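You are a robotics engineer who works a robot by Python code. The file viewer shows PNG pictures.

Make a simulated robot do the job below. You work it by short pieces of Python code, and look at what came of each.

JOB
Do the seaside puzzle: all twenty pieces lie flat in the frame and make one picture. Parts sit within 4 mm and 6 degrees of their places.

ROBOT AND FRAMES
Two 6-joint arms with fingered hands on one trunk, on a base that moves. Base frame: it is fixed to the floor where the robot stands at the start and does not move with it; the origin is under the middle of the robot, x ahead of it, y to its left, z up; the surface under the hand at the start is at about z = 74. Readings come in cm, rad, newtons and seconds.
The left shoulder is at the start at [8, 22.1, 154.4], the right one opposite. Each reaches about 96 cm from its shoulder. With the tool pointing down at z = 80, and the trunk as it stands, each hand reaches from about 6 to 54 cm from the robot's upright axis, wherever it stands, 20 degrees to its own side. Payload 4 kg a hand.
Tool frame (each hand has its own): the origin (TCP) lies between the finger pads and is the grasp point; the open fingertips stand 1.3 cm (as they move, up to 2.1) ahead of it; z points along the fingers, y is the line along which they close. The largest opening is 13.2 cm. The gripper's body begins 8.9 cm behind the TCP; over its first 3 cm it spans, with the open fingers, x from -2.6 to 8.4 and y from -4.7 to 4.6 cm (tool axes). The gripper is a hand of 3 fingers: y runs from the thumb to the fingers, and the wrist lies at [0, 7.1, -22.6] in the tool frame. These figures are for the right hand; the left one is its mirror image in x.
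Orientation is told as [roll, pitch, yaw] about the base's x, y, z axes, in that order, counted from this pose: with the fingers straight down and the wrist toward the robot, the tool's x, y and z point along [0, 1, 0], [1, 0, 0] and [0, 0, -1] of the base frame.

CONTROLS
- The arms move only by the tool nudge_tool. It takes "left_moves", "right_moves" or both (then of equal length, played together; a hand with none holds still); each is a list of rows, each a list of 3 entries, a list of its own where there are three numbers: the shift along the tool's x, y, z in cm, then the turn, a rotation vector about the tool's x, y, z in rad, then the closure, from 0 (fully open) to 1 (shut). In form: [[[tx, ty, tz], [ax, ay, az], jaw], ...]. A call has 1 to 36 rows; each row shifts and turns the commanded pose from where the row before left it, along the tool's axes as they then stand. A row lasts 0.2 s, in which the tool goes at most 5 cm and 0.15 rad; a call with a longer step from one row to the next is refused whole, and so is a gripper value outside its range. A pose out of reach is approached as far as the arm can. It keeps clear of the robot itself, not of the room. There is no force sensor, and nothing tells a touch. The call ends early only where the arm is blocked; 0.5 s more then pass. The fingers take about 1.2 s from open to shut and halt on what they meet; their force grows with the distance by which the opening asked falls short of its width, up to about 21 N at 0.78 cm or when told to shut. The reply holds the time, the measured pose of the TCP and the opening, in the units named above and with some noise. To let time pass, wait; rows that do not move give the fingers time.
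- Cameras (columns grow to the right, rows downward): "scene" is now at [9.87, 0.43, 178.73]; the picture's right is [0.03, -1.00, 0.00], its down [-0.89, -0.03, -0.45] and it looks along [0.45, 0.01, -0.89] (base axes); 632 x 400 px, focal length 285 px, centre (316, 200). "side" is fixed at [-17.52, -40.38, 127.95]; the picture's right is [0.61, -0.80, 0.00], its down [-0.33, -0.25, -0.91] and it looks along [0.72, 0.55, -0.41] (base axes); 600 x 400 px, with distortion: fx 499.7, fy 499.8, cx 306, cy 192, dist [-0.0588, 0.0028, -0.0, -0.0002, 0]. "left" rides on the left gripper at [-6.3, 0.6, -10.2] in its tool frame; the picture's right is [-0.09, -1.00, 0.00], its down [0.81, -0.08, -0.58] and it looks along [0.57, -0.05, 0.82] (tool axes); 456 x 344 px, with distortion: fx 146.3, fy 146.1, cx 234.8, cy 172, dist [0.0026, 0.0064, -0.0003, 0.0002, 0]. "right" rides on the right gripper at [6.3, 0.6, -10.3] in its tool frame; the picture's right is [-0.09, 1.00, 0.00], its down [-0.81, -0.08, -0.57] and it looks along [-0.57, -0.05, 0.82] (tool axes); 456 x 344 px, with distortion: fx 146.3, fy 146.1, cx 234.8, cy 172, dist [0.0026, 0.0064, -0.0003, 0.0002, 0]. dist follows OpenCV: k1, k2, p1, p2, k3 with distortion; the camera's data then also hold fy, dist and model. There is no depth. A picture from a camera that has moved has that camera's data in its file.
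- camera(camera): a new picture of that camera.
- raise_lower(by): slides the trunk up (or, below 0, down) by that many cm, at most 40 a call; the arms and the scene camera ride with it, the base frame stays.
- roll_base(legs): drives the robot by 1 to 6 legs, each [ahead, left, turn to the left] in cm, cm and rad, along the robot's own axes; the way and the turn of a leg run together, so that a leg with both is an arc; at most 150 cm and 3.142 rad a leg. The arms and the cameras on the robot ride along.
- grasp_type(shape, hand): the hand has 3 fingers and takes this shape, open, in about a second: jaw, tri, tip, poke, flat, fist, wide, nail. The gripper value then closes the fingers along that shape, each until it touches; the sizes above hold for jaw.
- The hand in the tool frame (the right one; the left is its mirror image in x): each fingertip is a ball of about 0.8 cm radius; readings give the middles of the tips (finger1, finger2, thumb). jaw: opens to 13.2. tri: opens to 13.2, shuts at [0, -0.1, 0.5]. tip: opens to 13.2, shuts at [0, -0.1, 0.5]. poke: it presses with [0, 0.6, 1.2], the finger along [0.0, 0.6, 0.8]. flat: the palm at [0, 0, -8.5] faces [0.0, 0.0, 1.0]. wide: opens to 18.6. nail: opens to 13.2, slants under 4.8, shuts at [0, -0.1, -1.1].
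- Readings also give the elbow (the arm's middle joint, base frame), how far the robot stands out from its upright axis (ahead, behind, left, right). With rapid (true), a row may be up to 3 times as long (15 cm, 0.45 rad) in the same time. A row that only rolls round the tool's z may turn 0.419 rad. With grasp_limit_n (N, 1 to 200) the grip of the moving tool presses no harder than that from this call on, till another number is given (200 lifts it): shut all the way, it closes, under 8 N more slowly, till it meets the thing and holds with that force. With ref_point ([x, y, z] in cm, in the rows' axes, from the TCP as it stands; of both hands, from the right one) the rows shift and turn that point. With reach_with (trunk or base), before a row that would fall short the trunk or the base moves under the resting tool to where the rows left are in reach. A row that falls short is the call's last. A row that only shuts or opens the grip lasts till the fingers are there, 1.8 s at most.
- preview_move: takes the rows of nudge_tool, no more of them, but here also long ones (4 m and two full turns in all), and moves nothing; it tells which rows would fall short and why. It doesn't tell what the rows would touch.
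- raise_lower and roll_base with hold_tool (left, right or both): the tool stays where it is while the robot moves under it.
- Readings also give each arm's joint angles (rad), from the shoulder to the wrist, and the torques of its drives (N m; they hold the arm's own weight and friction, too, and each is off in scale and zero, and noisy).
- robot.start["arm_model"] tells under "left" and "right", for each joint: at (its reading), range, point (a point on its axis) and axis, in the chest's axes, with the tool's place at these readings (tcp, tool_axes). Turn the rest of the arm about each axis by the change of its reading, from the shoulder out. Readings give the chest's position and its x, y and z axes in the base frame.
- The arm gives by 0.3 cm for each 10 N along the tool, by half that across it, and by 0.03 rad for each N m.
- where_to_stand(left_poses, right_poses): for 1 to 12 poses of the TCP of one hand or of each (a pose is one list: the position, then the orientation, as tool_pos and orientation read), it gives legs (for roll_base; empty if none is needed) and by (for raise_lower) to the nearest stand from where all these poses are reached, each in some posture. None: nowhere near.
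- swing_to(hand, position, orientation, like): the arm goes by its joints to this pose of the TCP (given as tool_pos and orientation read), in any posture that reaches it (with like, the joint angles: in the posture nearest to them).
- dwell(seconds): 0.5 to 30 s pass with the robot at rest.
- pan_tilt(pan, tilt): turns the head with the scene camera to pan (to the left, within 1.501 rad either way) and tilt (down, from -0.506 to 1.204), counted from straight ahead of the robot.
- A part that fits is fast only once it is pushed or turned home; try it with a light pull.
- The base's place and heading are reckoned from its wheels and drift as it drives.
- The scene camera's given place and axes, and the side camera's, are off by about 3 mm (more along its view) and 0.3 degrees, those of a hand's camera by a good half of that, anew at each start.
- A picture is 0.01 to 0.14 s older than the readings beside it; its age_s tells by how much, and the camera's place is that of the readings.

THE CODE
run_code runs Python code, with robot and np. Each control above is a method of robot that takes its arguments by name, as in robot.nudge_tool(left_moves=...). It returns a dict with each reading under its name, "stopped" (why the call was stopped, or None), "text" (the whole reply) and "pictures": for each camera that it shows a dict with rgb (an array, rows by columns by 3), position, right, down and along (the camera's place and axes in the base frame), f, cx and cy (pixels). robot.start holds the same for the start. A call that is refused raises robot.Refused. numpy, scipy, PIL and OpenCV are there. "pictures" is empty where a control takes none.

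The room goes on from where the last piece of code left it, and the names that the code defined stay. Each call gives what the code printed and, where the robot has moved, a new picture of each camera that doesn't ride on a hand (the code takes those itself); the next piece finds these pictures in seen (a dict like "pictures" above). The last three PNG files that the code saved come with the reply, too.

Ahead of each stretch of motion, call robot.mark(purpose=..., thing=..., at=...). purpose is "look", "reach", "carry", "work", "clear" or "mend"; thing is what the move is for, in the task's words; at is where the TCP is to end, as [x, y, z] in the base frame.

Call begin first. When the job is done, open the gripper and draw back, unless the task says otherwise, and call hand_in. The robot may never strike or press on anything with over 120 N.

Request:
begin()

```text
The code runs in /workdir/runs/start0.
t: 0.0
left_tool_pos: [44.12, 59.39, 94.26]
left_orientation: [-0.003, 0.001, 0.001]
left_opening: 13.18
left_shape: jaw
left_fingertips: [[-1.19, 7.34, 0.44], [1.17, 7.45, 0.5], [0.05, -7.54, 0.43]]
left_joint angles: [0.714, 0.564, 0.0, 0.897, -0.475, -1.979, -0.787]
left_joint torques: [-0.32, 17.03, -0.23, 6.67, -0.39, -0.36, 0.02]
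left_elbow: [25.86, 37.35, 124.64]
right_tool_pos: [59.7, -8.44, 94.44]
right_orientation: [-0.002, 0.003, 0.0]
right_opening: 13.17
right_shape: jaw
right_fingertips: [[1.18, 7.39, 0.47], [-1.18, 7.36, 0.42], [-0.03, -7.49, 0.39]]
right_joint angles: [-0.225, 0.717, 0.0, 0.625, 0.161, -2.021, 0.244]
right_joint torques: [-1.3, 23.51, 0.08, 7.04, 0.1, -0.53, -0.01]
right_elbow: [34.65, -15.79, 128.86]
trunk travel left (down, up): [-79.7, 4.3]
robot x, y, heading: [0.2, -0.19, -0.001]
stands out: [72.9, 29.0, 65.0, 30.5]
chest position: [0.32, 0.21, 154.41]
chest axes: [[1.0, 0.0, -0.0031], [0.0, 1.0, -0.0014], [0.0031, 0.0014, 1.0]]
head pan, tilt: [0.028, 1.1]
at 0 s; pictures: scene, side
```

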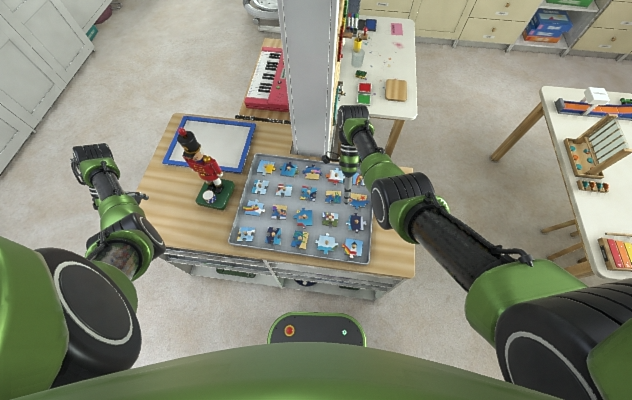

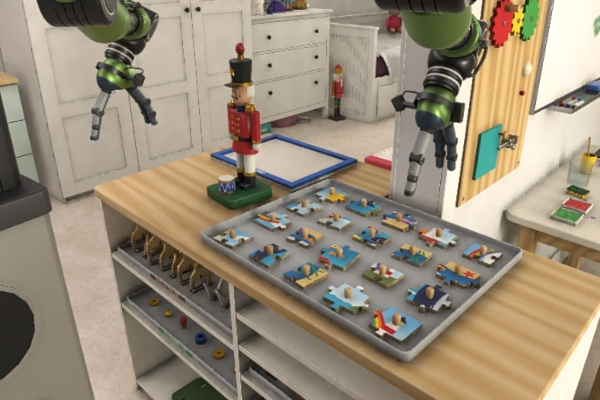

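```python
import numpy as np, cv2, pickle, json
from PIL import Image
print(robot.start.keys())
for k,v in robot.start.items():
    if k not in('pictures','text'): print(k, v)
P={}
for c in ['scene','side','left','right']:
    r=robot.camera(camera=c)
    p=r['pictures'][c]; P[c]=p
    print(c,{k:v for k,v in p.items() if k!='rgb'})
def save(name,img,s=1,crop=None):
    if crop is not None: img=img[crop[1]:crop[3],crop[0]:crop[2]]
    if s!=1: img=cv2.resize(img,None,fx=s,fy=s,interpolation=cv2.INTER_CUBIC)
    Image.fromarray(img).save(name)
save('a.png',P['scene']['rgb'],5,(130,100,420,290))
save('b.png',P['side']['rgb'],4,(180,120,540,380))
save('c.png',P['right']['rgb'],3)
```

```text
dict_keys(['stopped', 'text', 't', 'left_tool_pos', 'left_orientation', 'left_opening', 'left_shape', 'left_fingertips', 'left_joint angles', 'left_joint torques', 'left_elbow', 'right_tool_pos', 'right_orientation', 'right_opening', 'right_shape', 'right_fingertips', 'right_joint angles', 'right_joint torques', 'right_elbow', 'trunk travel left (down, up)', 'robot x, y, heading', 'stands out', 'chest position', 'chest axes', 'head pan, tilt', 'pictures', 'arm_model'])
stopped None
t 0.0
left_tool_pos [44.12, 59.39, 94.26]
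left_orientation [-0.003, 0.001, 0.001]
left_opening 13.18
left_shape jaw
left_fingertips [[-1.19, 7.34, 0.44], [1.17, 7.45, 0.5], [0.05, -7.54, 0.43]]
left_joint angles [0.714, 0.564, 0.0, 0.897, -0.475, -1.979, -0.787]
left_joint torques [-0.32, 17.03, -0.23, 6.67, -0.39, -0.36, 0.02]
left_elbow [25.86, 37.35, 124.64]
right_tool_pos [59.7, -8.44, 94.44]
right_orientation [-0.002, 0.003, 0.0]
right_opening 13.17
right_shape jaw
right_fingertips [[1.18, 7.39, 0.47], [-1.18, 7.36, 0.42], [-0.03, -7.49, 0.39]]
right_joint angles [-0.225, 0.717, 0.0, 0.625, 0.161, -2.021, 0.244]
right_joint torques [-1.3, 23.51, 0.08, 7.04, 0.1, -0.53, -0.01]
right_elbow [34.65, -15.79, 128.86]
trunk travel left (down, up) [-79.7, 4.3]
robot x, y, heading [0.2, -0.19, -0.001]
stands out [72.9, 29.0, 65.0, 30.5]
chest position [0.32, 0.21, 154.41]
chest axes [[1.0, 0.0, -0.0031], [0.0, 1.0, -0.0014], [0.0031, 0.0014, 1.0]]
head pan, tilt [0.028, 1.1]
arm_model {'left': {'at': [0.71314, 0.56304, 0.0, 0.89762, -0.47456, -1.97973, -0.78714], 'range': [[-1.8675, 1.8675], [-1.15192, 2.16421], [0.0, 0.0], [0.03491, 2.56563], [-2.86234, 2.86234], [-2.00713, 2.00713], [-3.00197, 3.00197]], 'point': [[7.49, 21.86, 10.43], [7.52, 21.87, 0.07], [12.09, 25.81, -9.43], [25.18, 37.1, -29.54], [33.1, 43.95, -34.48], [50.59, 59.08, -36.97], [46.12, 59.09, -42.35]], 'axis': [[-0.0031, -0.0014, 1.0], [0.6542, -0.7563, 0.001], [0.0, 0.0, 0.0], [0.6542, -0.7563, 0.001], [-0.7521, -0.6504, 0.1067], [0.5453, -0.705, -0.4535], [0.6387, -0.0009, 0.7694]], 'slides': [False, False, False, False, False, False, False], 'tcp': [43.64, 59.11, -59.56], 'tool_axes': [[-0.0004, 1.0, 0.0016], [1.0, 0.0004, 0.0053], [0.0053, 0.0016, -1.0]]}, 'right': {'at': [-0.22585, 0.71785, 0.0, 0.62465, 0.1604, -2.02109, 0.24452], 'range':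 [[-1.8675, 1.8675], [-1.15192, 2.16421], [0.0, 0.0], [0.03491, 2.56563], [-2.86234, 2.86234], [-2.00713, 2.00713], [-3.00197, 3.00197]], 'point': [[7.49, -22.31, 10.37], [7.52, -22.3, 0.01], [14.76, -20.63, -8.44], [34.43, -16.09, -25.65], [44.0, -13.89, -31.79], [66.09, -8.81, -36.97], [61.62, -8.8, -42.36]], 'axis': [[0.0031, 0.0014, -1.0], [0.224, -0.9746, -0.0006], [0.0, 0.0, 0.0], [0.224, -0.9746, -0.0006], [0.95, 0.2185, -0.2229], [0.1864, -0.97, -0.1563], [-0.639, 0.0012, -0.7692]], 'slides': [False, False, False, False, False, False, False], 'tcp': [59.14, -8.77, -59.57], 'tool_axes': [[-0.0001, 1.0, 0.0017], [1.0, 0.0001, 0.005], [0.005, 0.0017, -1.0]]}}
scene {'position': array([  9.87,   0.43, 178.73]), 'right': array([ 0.0282, -0.9996,  0.0013]), 'down': array([-0.8919, -0.0258, -0.4516]), 'along': array([ 0.4514,  0.0116, -0.8922]), 'f': 284.8, 'cx': 316.0, 'cy': 200.0, 'age_s': 0.103}
side {'position': array([-17.52, -40.38, 127.95]), 'right': array([ 0.6056, -0.7958,  0.    ]), 'down': array([-0.3293, -0.2506, -0.9104]), 'along': array([ 0.7244,  0.5513, -0.4138]), 'f': 499.7, 'cx': 306.0, 'cy': 192.0, 'fy': 499.8, 'dist': array([-0.0588,  0.0028, -0.    , -0.0002,  0.    ]), 'model': 'radial', 'age_s': 0.086}
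left {'position': array([ 44.86,  53.13, 104.62]), 'right': array([-0.9955, -0.095 ,  0.0016]), 'down': array([-0.0769,  0.8153,  0.5739]), 'along': array([-0.0559,  0.5713, -0.8189]), 'f': 146.3, 'cx': 234.8, 'cy': 172.0, 'fy': 146.1, 'dist': array([ 0.0026,  0.0064, -0.0003,  0.0002,  0.    ]), 'model': 'radial', 'age_s': 0.099}
right {'position': array([ 60.15,  -2.21, 104.83]), 'right': array([ 9.956e-01, -9.350e-02, -1.000e-04]), 'down': array([-0.0763, -0.813 ,  0.5772]), 'along': array([-0.0541, -0.5746, -0.8167]), 'f': 146.3, 'cx': 234.8, 'cy': 172.0, 'fy': 146.1, 'dist': array([ 0.0026,  0.0064, -0.0003,  0.0002,  0.    ]), 'model': 'radial', 'age_s': 0.108}
at 0 s; pictures: a.png, b.png, c.png
```

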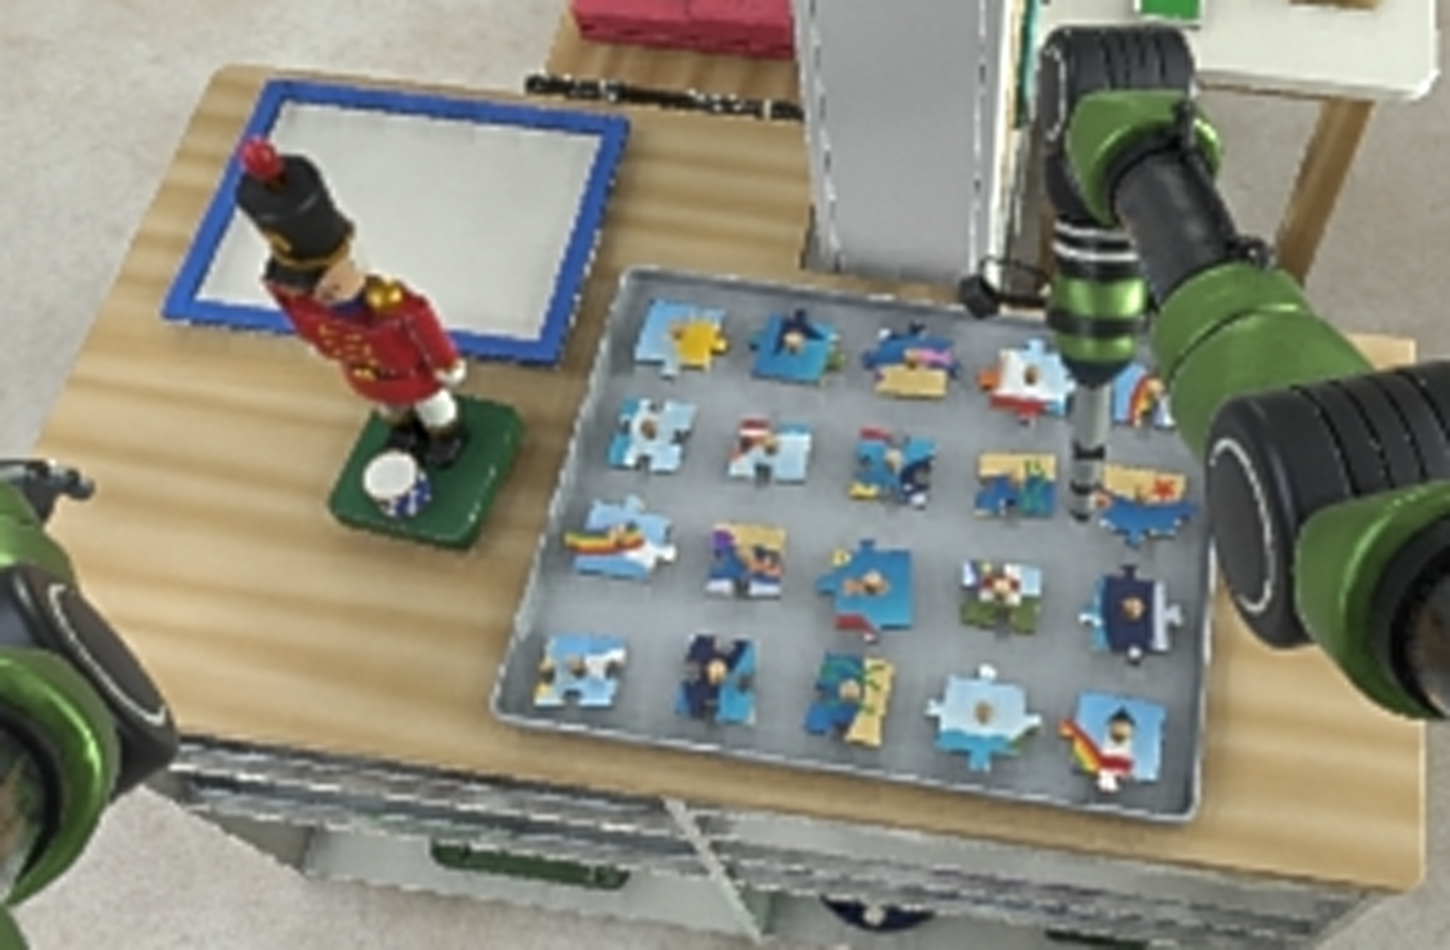

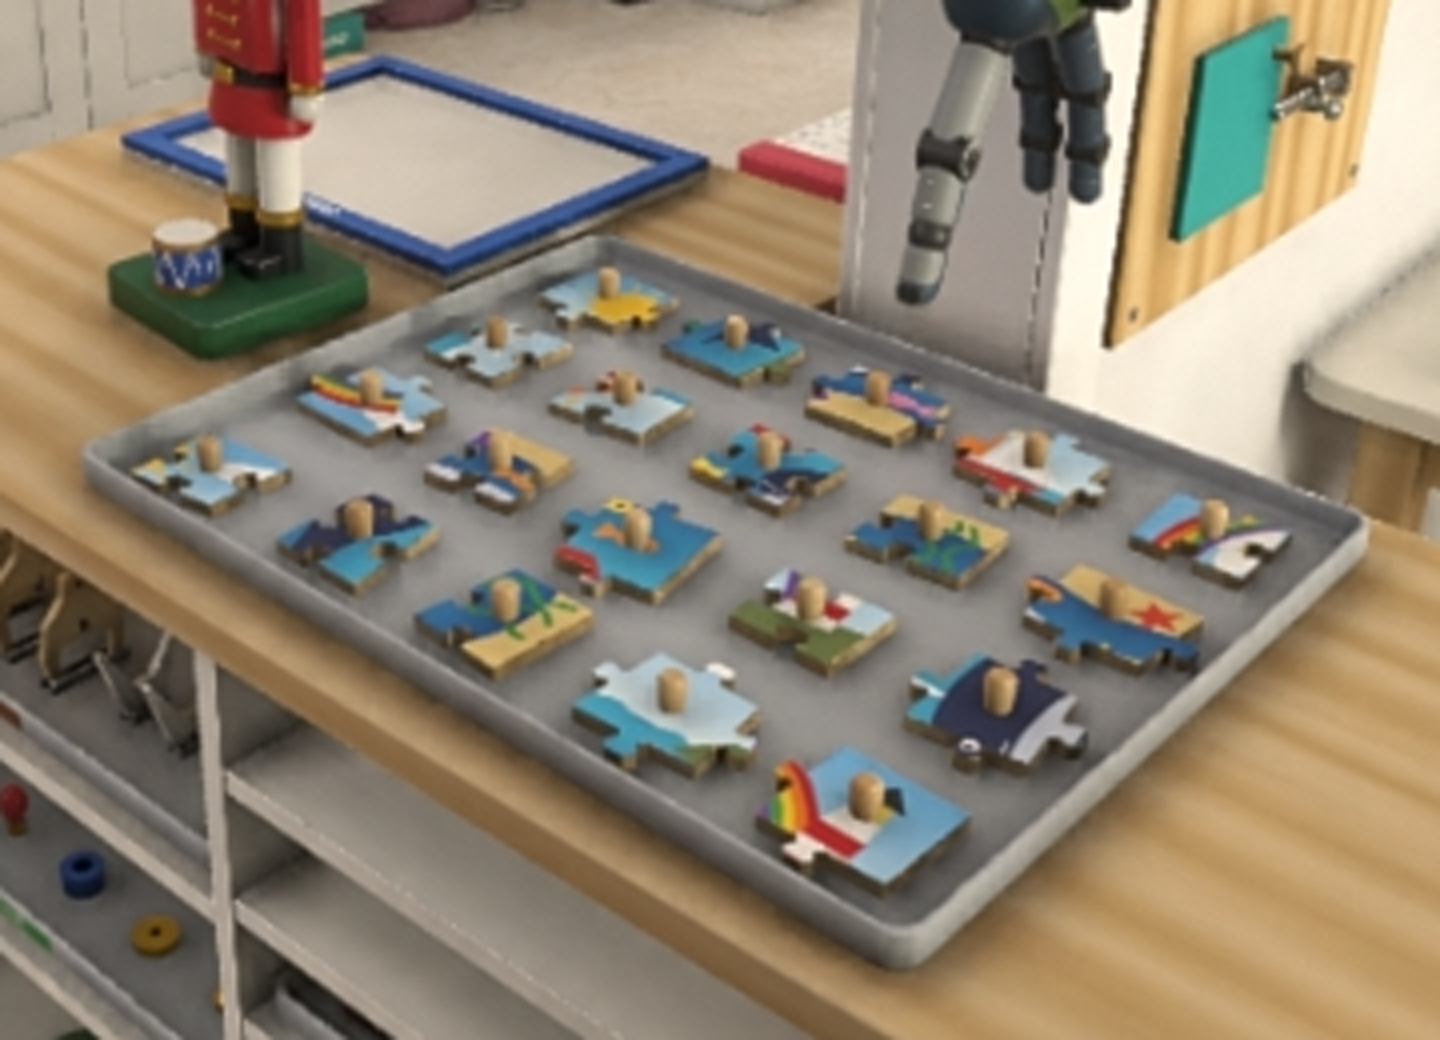

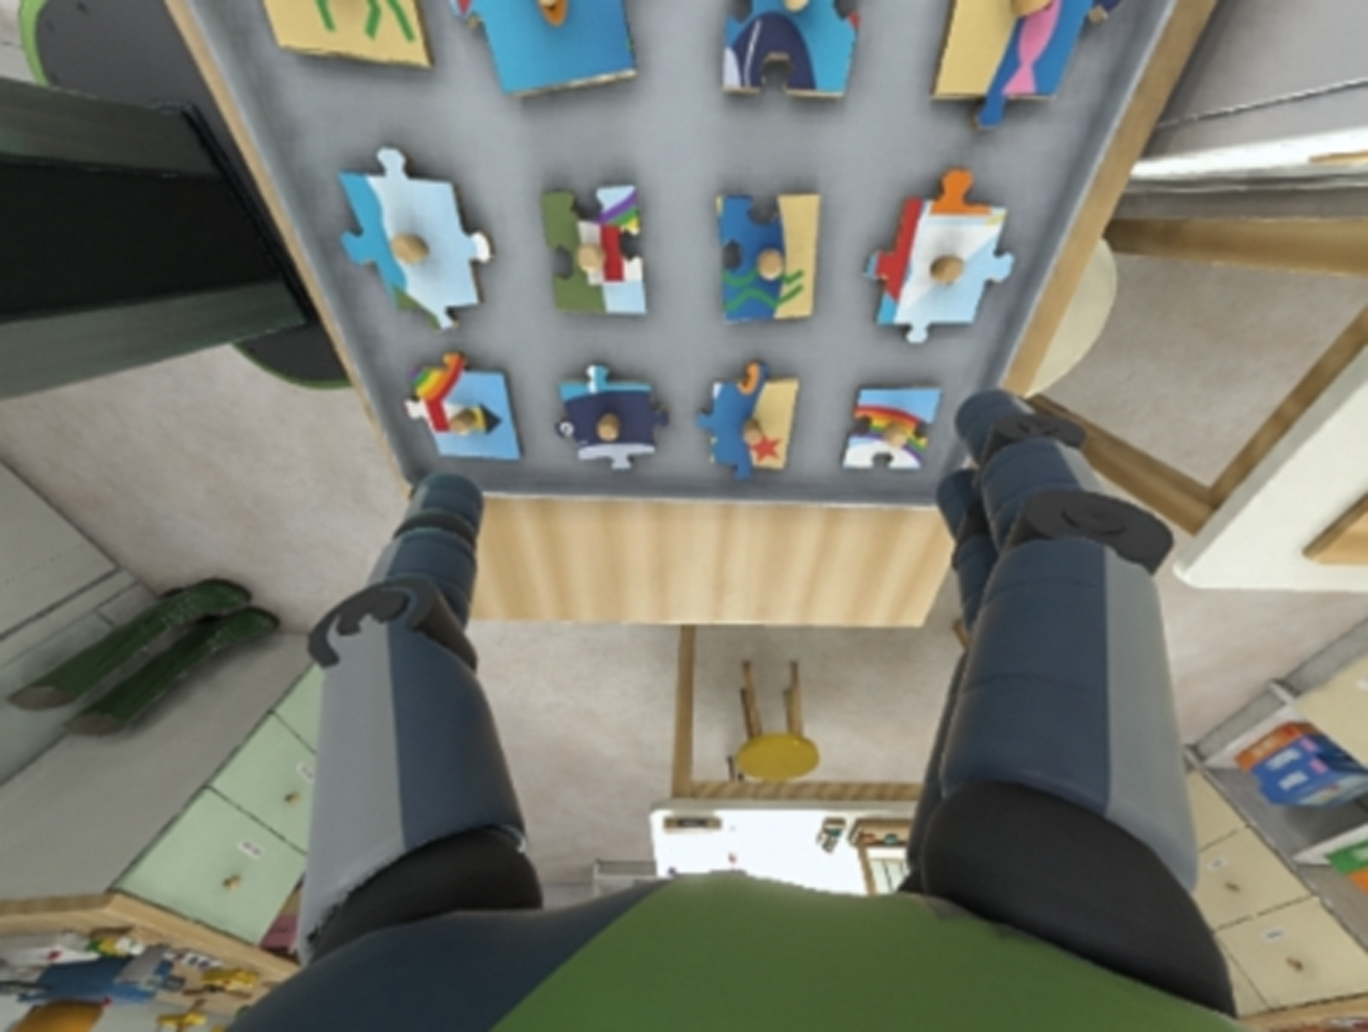

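```python
def grab(c,n=1):
    ims=[];ps=[]
    for i in range(n):
        p=robot.camera(camera=c)['pictures'][c]; ims.append(p['rgb'].astype(np.float32)); ps.append(p)
    q=dict(ps[-1]); q['rgb']=np.clip(np.mean(ims,0)+0.5,0,255).astype(np.uint8); q['f32']=np.mean(ims,0)
    for k in ['position','right','down','along']:
        q[k]=np.mean([p[k] for p in ps],0)
    return q
def proj(p,X):
    X=np.asarray(X,float); d=X-p['position']
    z=d@p['along']; x=(d@p['right'])/z; y=(d@p['down'])/z
    if 'dist' in p:
        k1,k2,p1,p2,k3=p['dist']; r2=x*x+y*y
        rad=1+k1*r2+k2*r2*r2+k3*r2**3
        x,y=x*rad+2*p1*x*y+p2*(r2+2*x*x), y*rad+p1*(r2+2*y*y)+2*p2*x*y
    return np.stack([p['f']*x+p['cx'],p.get('fy',p['f'])*y+p['cy']],-1)
def ray(p,uv):
    uv=np.asarray(uv,float).reshape(-1,2)
    K=np.array([[p['f'],0,p['cx']],[0,p.get('fy',p['f']),p['cy']],[0,0,1]])
    n=cv2.undistortPoints(uv.reshape(-1,1,2),K,np.array(p.get('dist',np.zeros(5)),float)).reshape(-1,2)
    d=n[:,:1]*p['right']+n[:,1:]*p['down']+p['along']
    return d/np.linalg.norm(d,axis=1,keepdims=True)
def onz(p,uv,z):
    d=ray(p,uv); t=(z-p['position'][2])/d[:,2]
    return p['position']+d*t[:,None]
def tri(obs):
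    A=np.zeros((3,3));b=np.zeros(3)
    for p,uv in obs:
        d=ray(p,uv)[0];M=np.eye(3)-np.outer(d,d);A+=M;b+=M@p['position']
    X=np.linalg.solve(A,b)
    return X,[np.round(proj(p,X)-uv,2) for p,uv in obs]
def ortho(p,x0,x1,y0,y1,z,s=20,grid=0):
    # up = +x, left = +y
    xs=x1-(np.arange(int((x1-x0)*s))+.5)/s; ys=y1-(np.arange(int((y1-y0)*s))+.5)/s
    X=np.stack(np.broadcast_arrays(xs[:,None],ys[None,:],np.array(z)),-1)
    uv=proj(p,X).astype(np.float32)
    beh=((X-p['position'])@p['along'])<0.1
    uv[beh]=-100
    im=cv2.remap(p['rgb'],uv[...,0],uv[...,1],cv2.INTER_CUBIC)
    if grid:
        for gx in np.arange(np.ceil(x0/grid)*grid,x1,grid):
            r=int((x1-gx)*s); cv2.line(im,(0,r),(12,r),(255,0,0),1); cv2.putText(im,'%g'%gx,(14,r+4),0,0.45,(255,0,0),1)
        for gy in np.arange(np.ceil(y0/grid)*grid,y1,grid):
            c=int((y1-gy)*s); cv2.line(im,(c,0),(c,12),(255,0,0),1); cv2.putText(im,'%g'%gy,(c-8,26),0,0.45,(255,0,0),1)
        for gx in np.arange(np.ceil(x0/grid)*grid,x1,grid):
            for gy in np.arange(np.ceil(y0/grid)*grid,y1,grid):
                cv2.circle(im,(int((y1-gy)*s),int((x1-gx)*s)),1,(255,0,0),-1)
    return im
import time
t0=time.time()
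S0={c:grab(c,8) for c in ['scene','side','left','right']}
print(time.time()-t0, robot.camera(camera='scene').keys())
save('a.png',ortho(S0['scene'],30,105,-35,80,75,12,5))
save('b.png',ortho(S0['side'],30,105,-35,80,75,12,5))
save('c.png',S0['left']['rgb'],2)
```

```text
13.766117095947266 dict_keys(['stopped', 'text', 'taken', 'pictures'])
at 0 s; pictures: a.png, b.png, c.png
```

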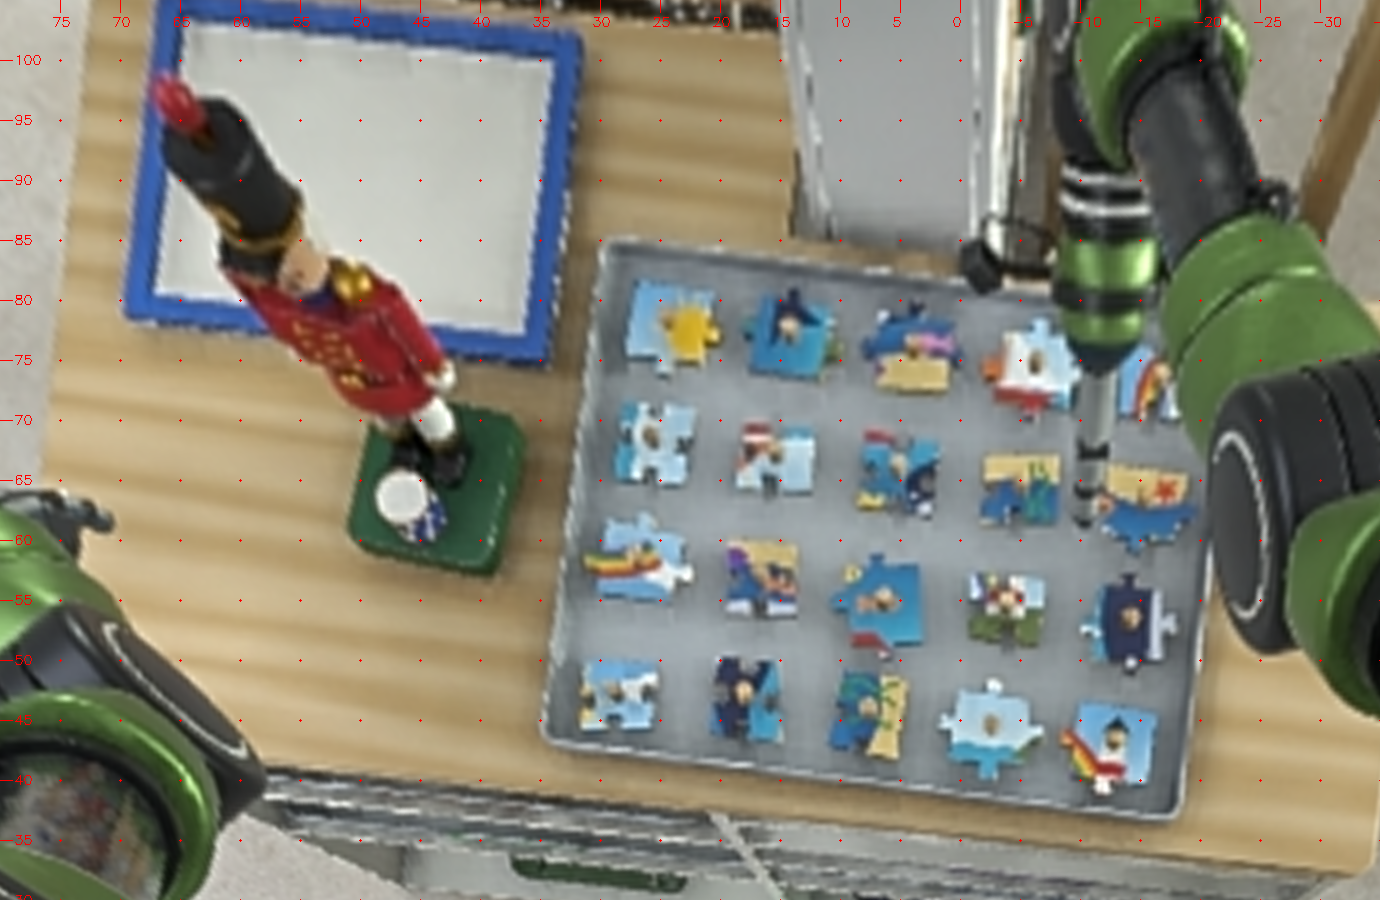

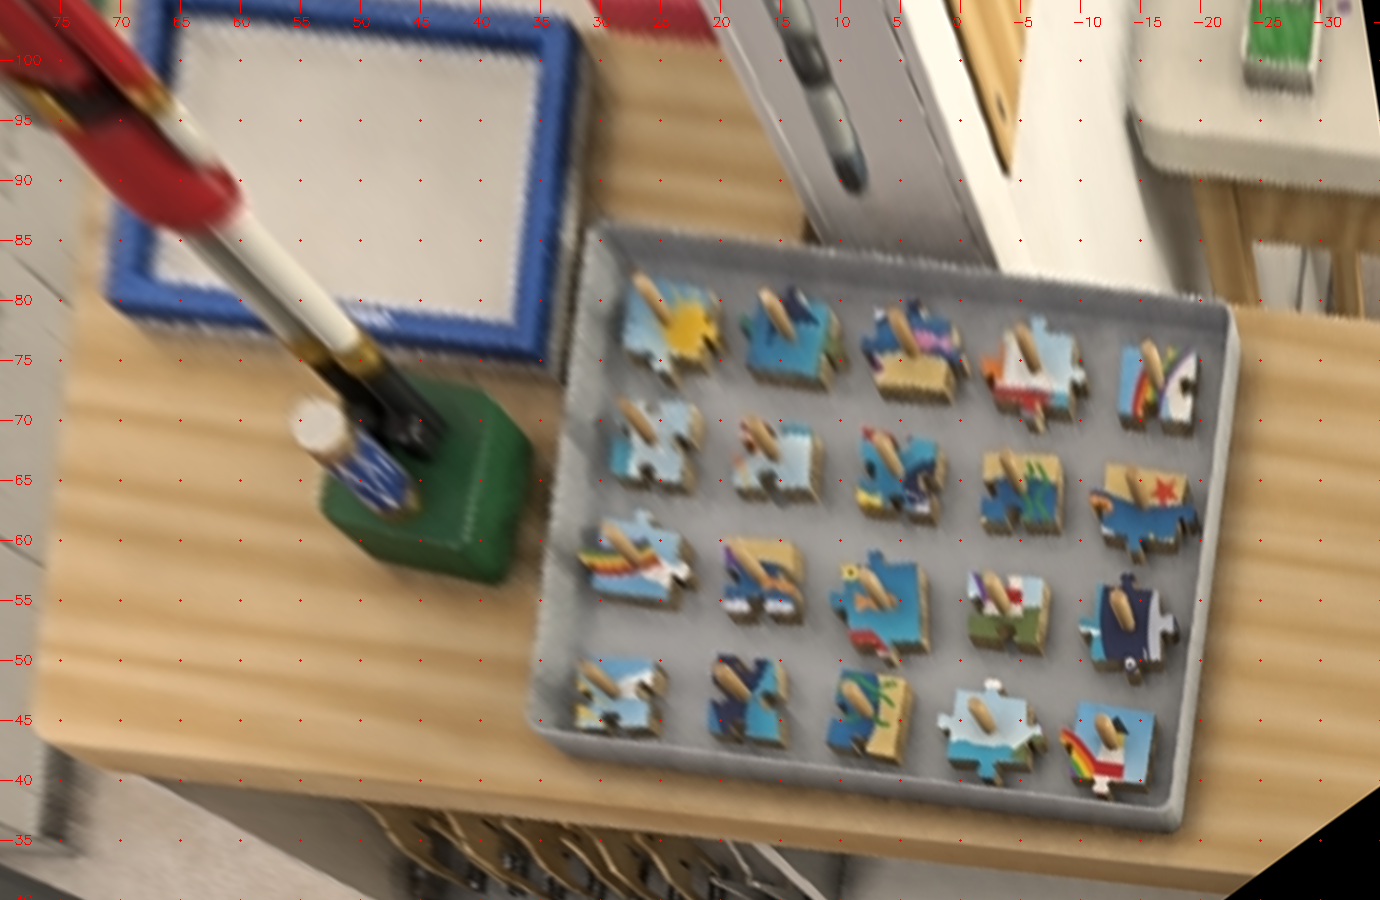

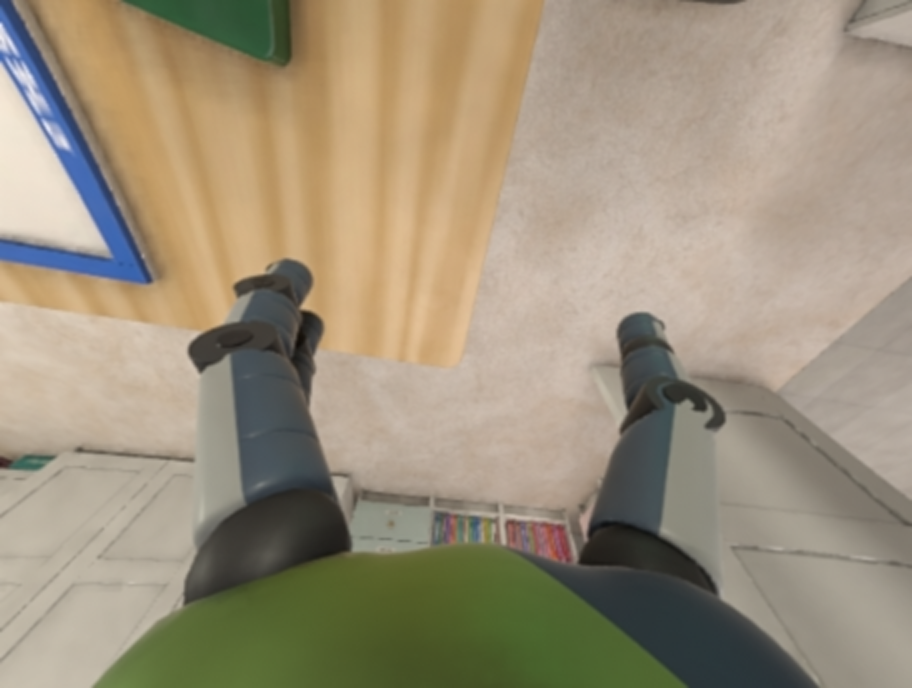

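```python
def zoom(p,crop,s,step=10,pts=None):
    x0,y0,x1,y1=crop
    M=np.array([[s,0,-x0*s],[0,s,-y0*s]],float)
    im=cv2.warpAffine(p['rgb'],M,((x1-x0)*s,(y1-y0)*s),flags=cv2.INTER_CUBIC)
    if step:
        for u in range((x0//step+1)*step,x1,step):
            c=(u-x0)*s; cv2.line(im,(c,0),(c,8),(255,0,0),1); cv2.putText(im,str(u),(c-12,20),0,0.4,(255,0,0),1)
        for v in range((y0//step+1)*step,y1,step):
            r=(v-y0)*s; cv2.line(im,(0,r),(8,r),(255,0,0),1); cv2.putText(im,str(v),(10,r+4),0,0.4,(255,0,0),1)
    if pts is not None:
        for u,v in np.reshape(pts,(-1,2)):
            cv2.circle(im,(int(round((u-x0)*s)),int(round((v-y0)*s))),2,(255,0,255),-1)
    return im
save('a.png',zoom(S0['scene'],(150,105,280,220),8))
save('b.png',zoom(S0['side'],(190,30,370,220),6))
save('c.png',ortho(S0['left'],55,95,35,80,75,20,5))
```

```text
at 0 s; pictures: a.png, b.png, c.png
```

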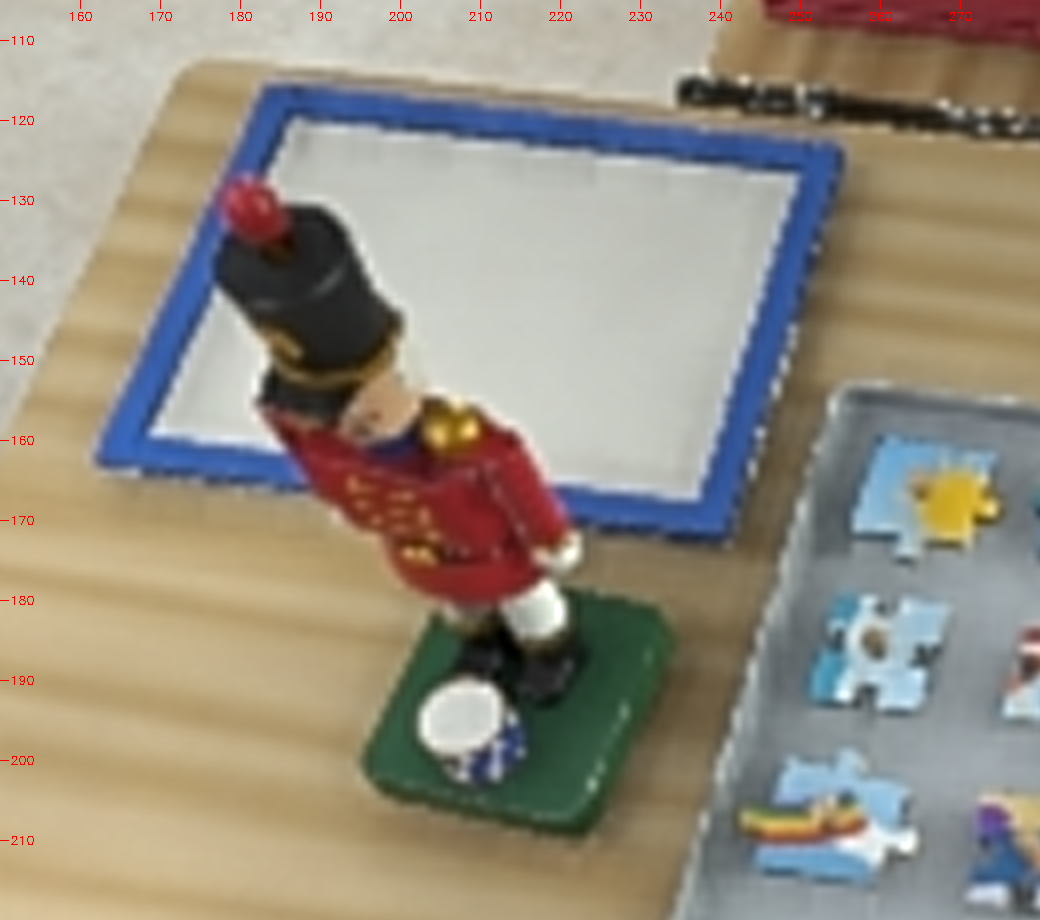

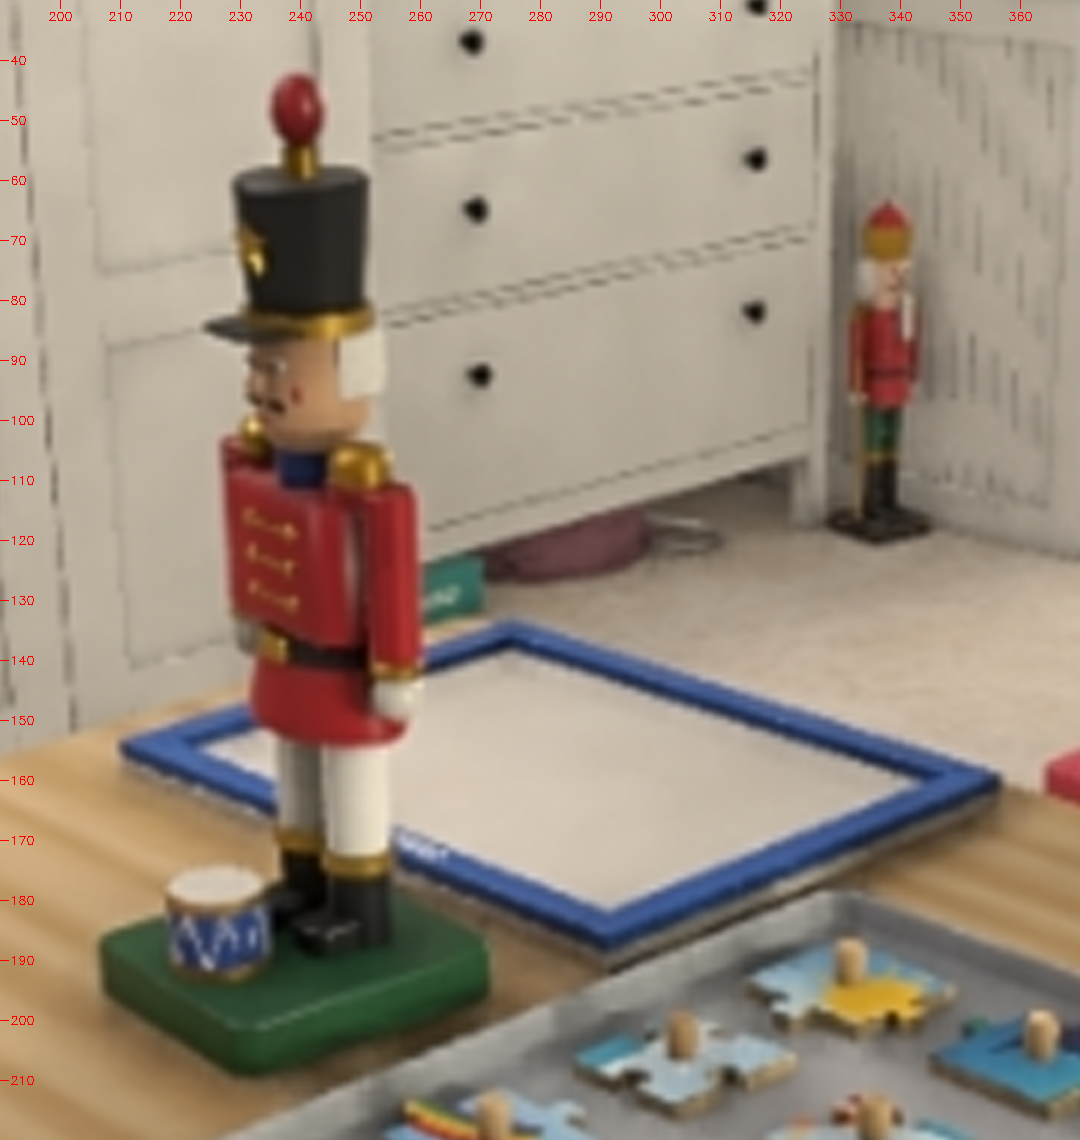

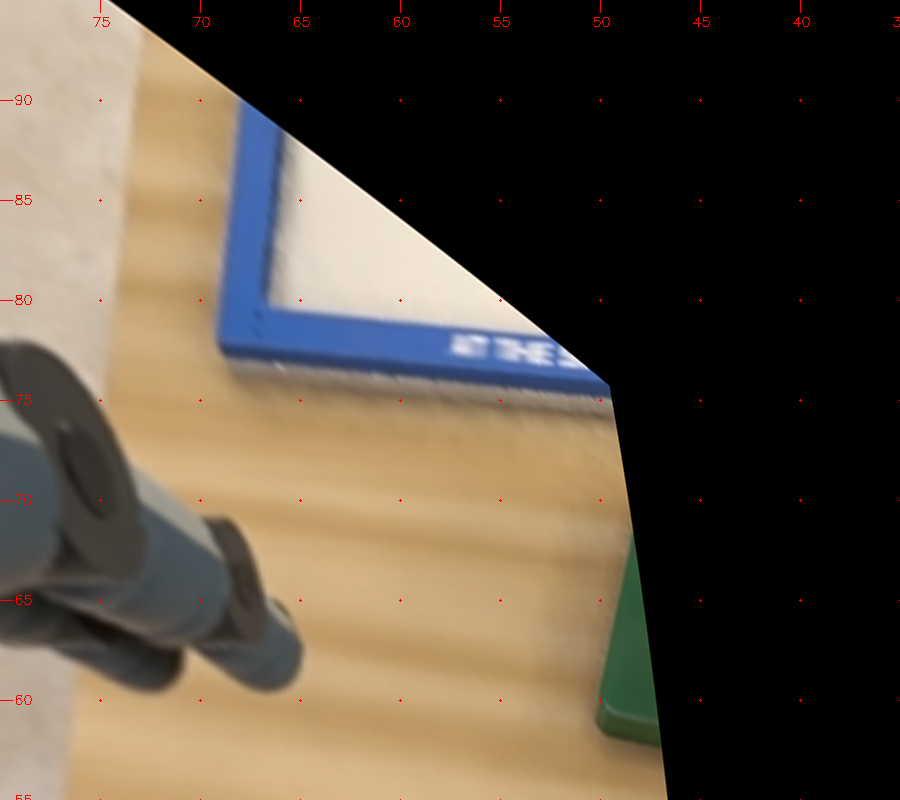

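```python
sc,sd=S0['scene'],S0['side']
for n,a,b in [('pompom',(181.7,131.3),(239.6,48.2)),('frame near left outer',(161.8,162.6),(210,154.3)),('frame near right outer',(240.7,172.6),(291.3,186.8)),('far right outer',(255.6,123.2),(356.8,159.6)),('far left outer',(183.0,115.5),(275.3,133.3)),
   ('near right inner',(237.3,167.6),(291,182.3)),('near left inner',(168.5,159.6),(221,154.3)),('hand',(219.6,173.8),(256,146.5)),('epaulette',(206.3,158.3),(250,107.5)),('drum',(207.6,194.6),(226.3,178))]:
    X,e=tri([(sc,a),(sd,b)]); print(n,X.round(2),e)
save('a.png',ortho(S0['right'],35,85,-25,20,75,28,5))
save('b.png',ortho(S0['side'],38,85,-22,34,75,26,5))
save('c.png',ortho(S0['scene'],38,85,-22,34,75,26,5))
```

```text
pompom [ 66.51  42.76 110.83] [array([ 0.15, -0.16]), array([-0.31,  0.05])]
frame near left outer [78.24 69.15 75.73] [array([ 0.  , -0.03]), array([-0.07,  0.01])]
frame near right outer [74.15 34.18 75.74] [array([ 0.02, -0.04]), array([-0.1 ,  0.03])]
far right outer [101.53  31.3   75.68] [array([-0.12,  0.07]), array([ 0.2 , -0.05])]
far left outer [105.04  66.1   76.09] [array([ 0.18, -0.18]), array([-0.37,  0.08])]
near right inner [76.56 36.1  75.7 ] [array([-0.16,  0.13]), array([ 0.29, -0.06])]
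near left inner [80.04 66.53 75.74] [array([ 0.37, -0.34]), array([-0.73,  0.13])]
hand [65.49 37.84 88.37] [array([-0.03,  0.01]), array([ 0.01, -0.  ])]
epaulette [66.01 39.77 97.51] [array([ 0.02, -0.04]), array([-0.09,  0.01])]
drum [60.99 44.2  80.05] [array([ 0.11, -0.11]), array([-0.28,  0.06])]
at 0 s; pictures: a.png, b.png, c.png
```

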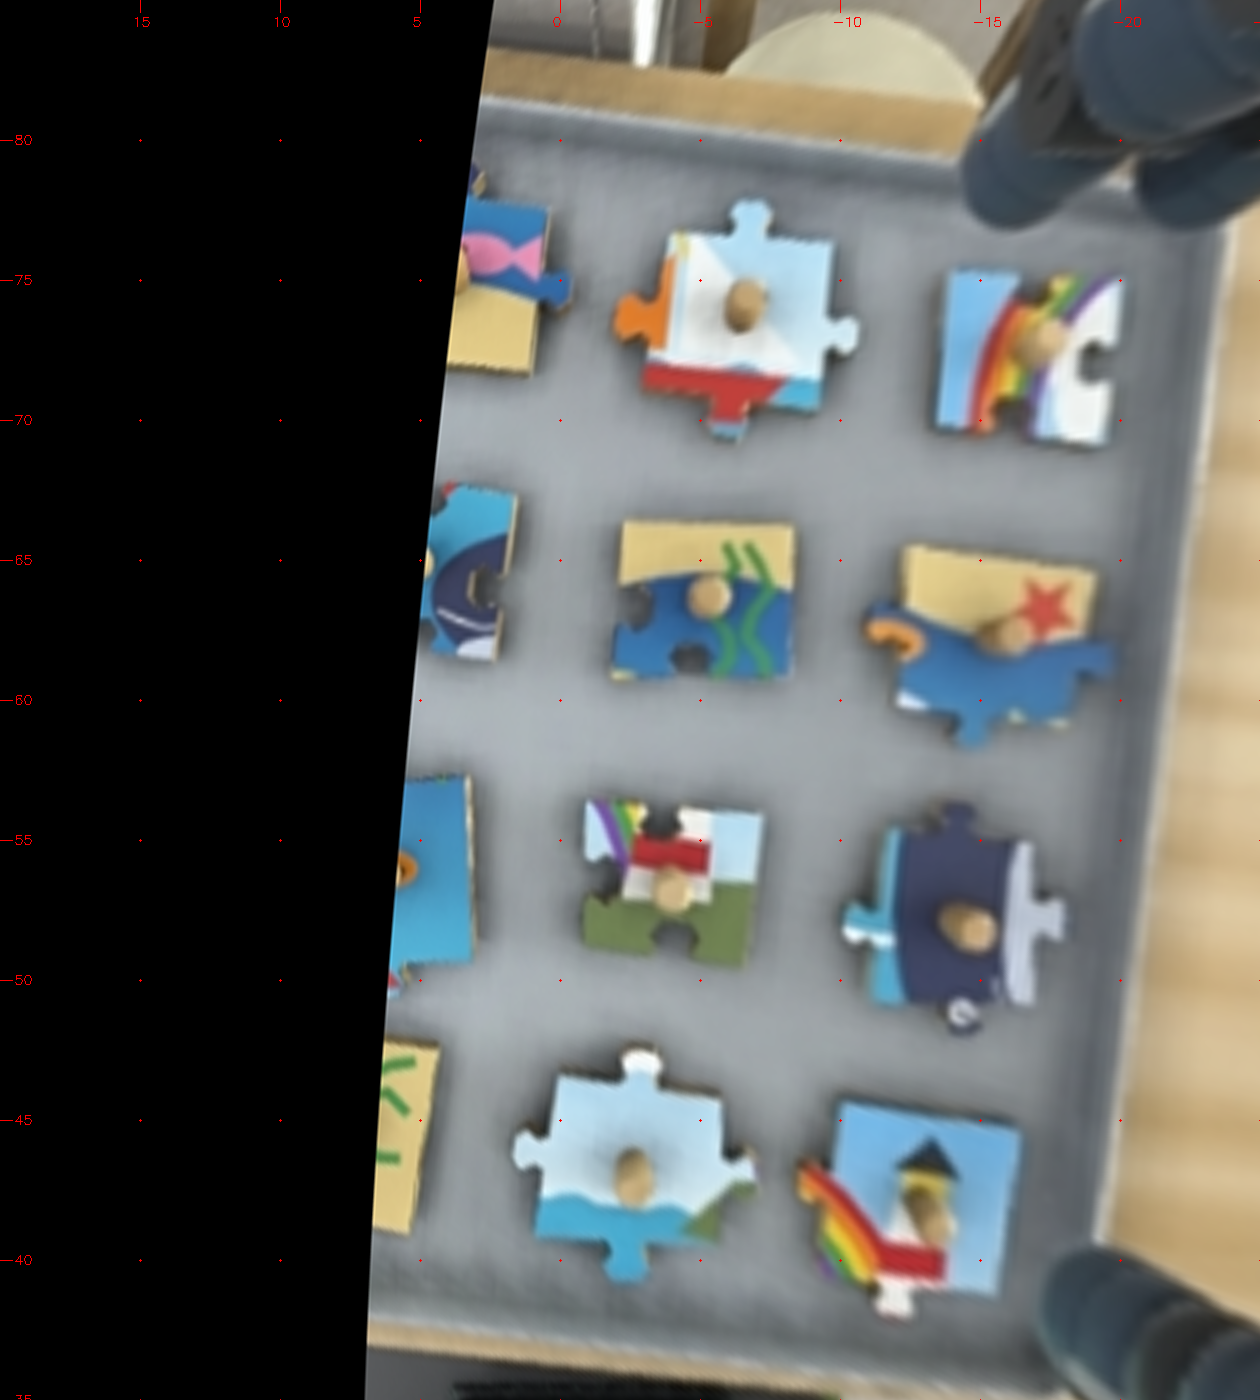

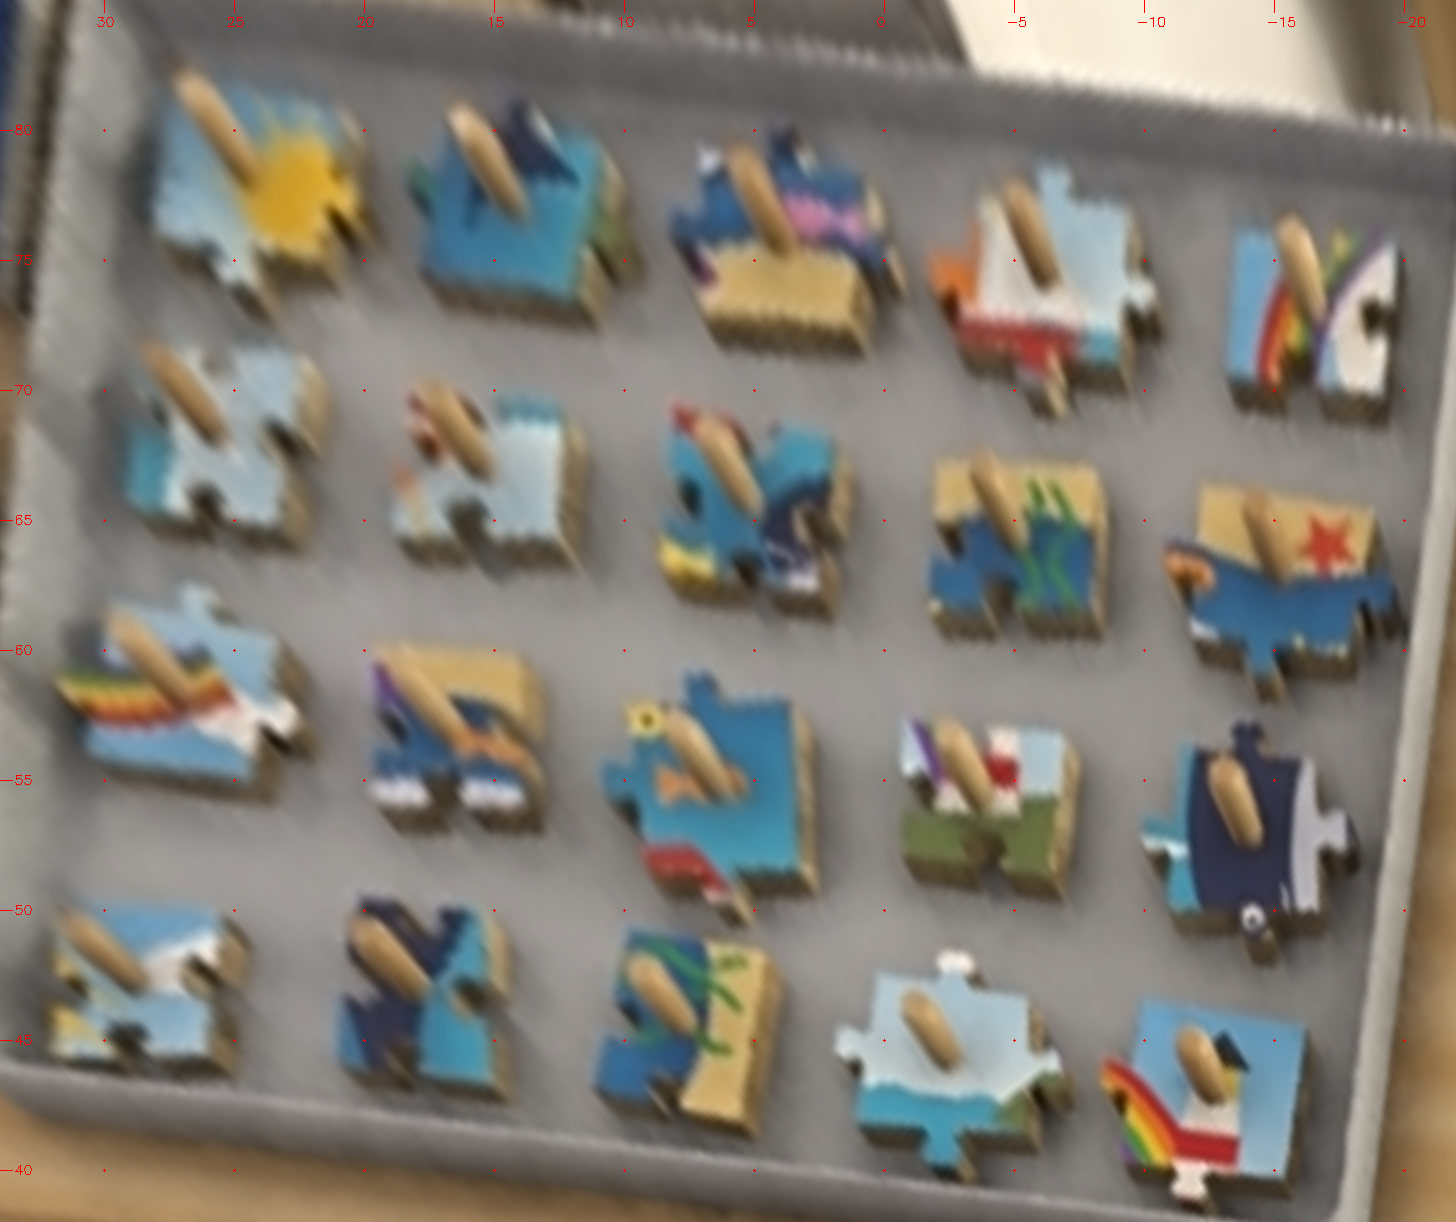

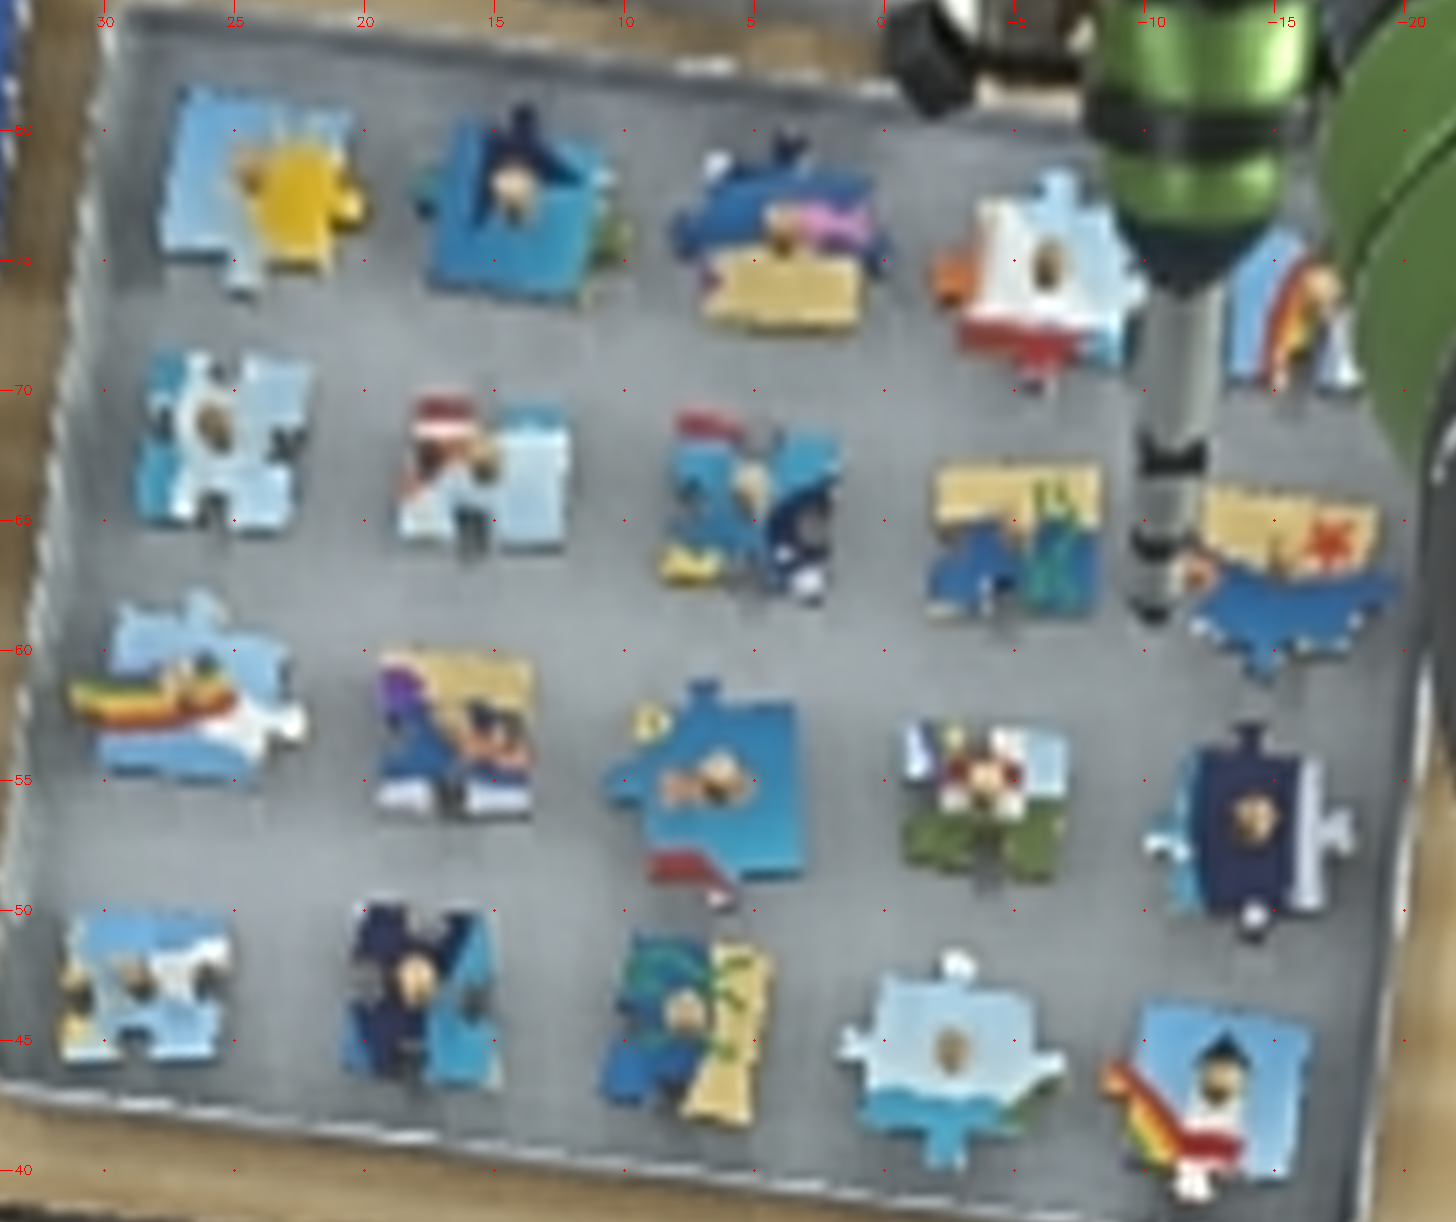

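```python
save('a.png',zoom(S0['scene'],(130,220,440,400),4,20))
save('b.png',zoom(S0['right'],(0,0,200,200),5,20))
save('c.png',zoom(S0['side'],(0,0,300,400),3,20))
print([m for m in dir(robot) if not m.startswith('_')])
```

```text
['Refused', 'start']
at 0 s; pictures: a.png, b.png, c.png
```

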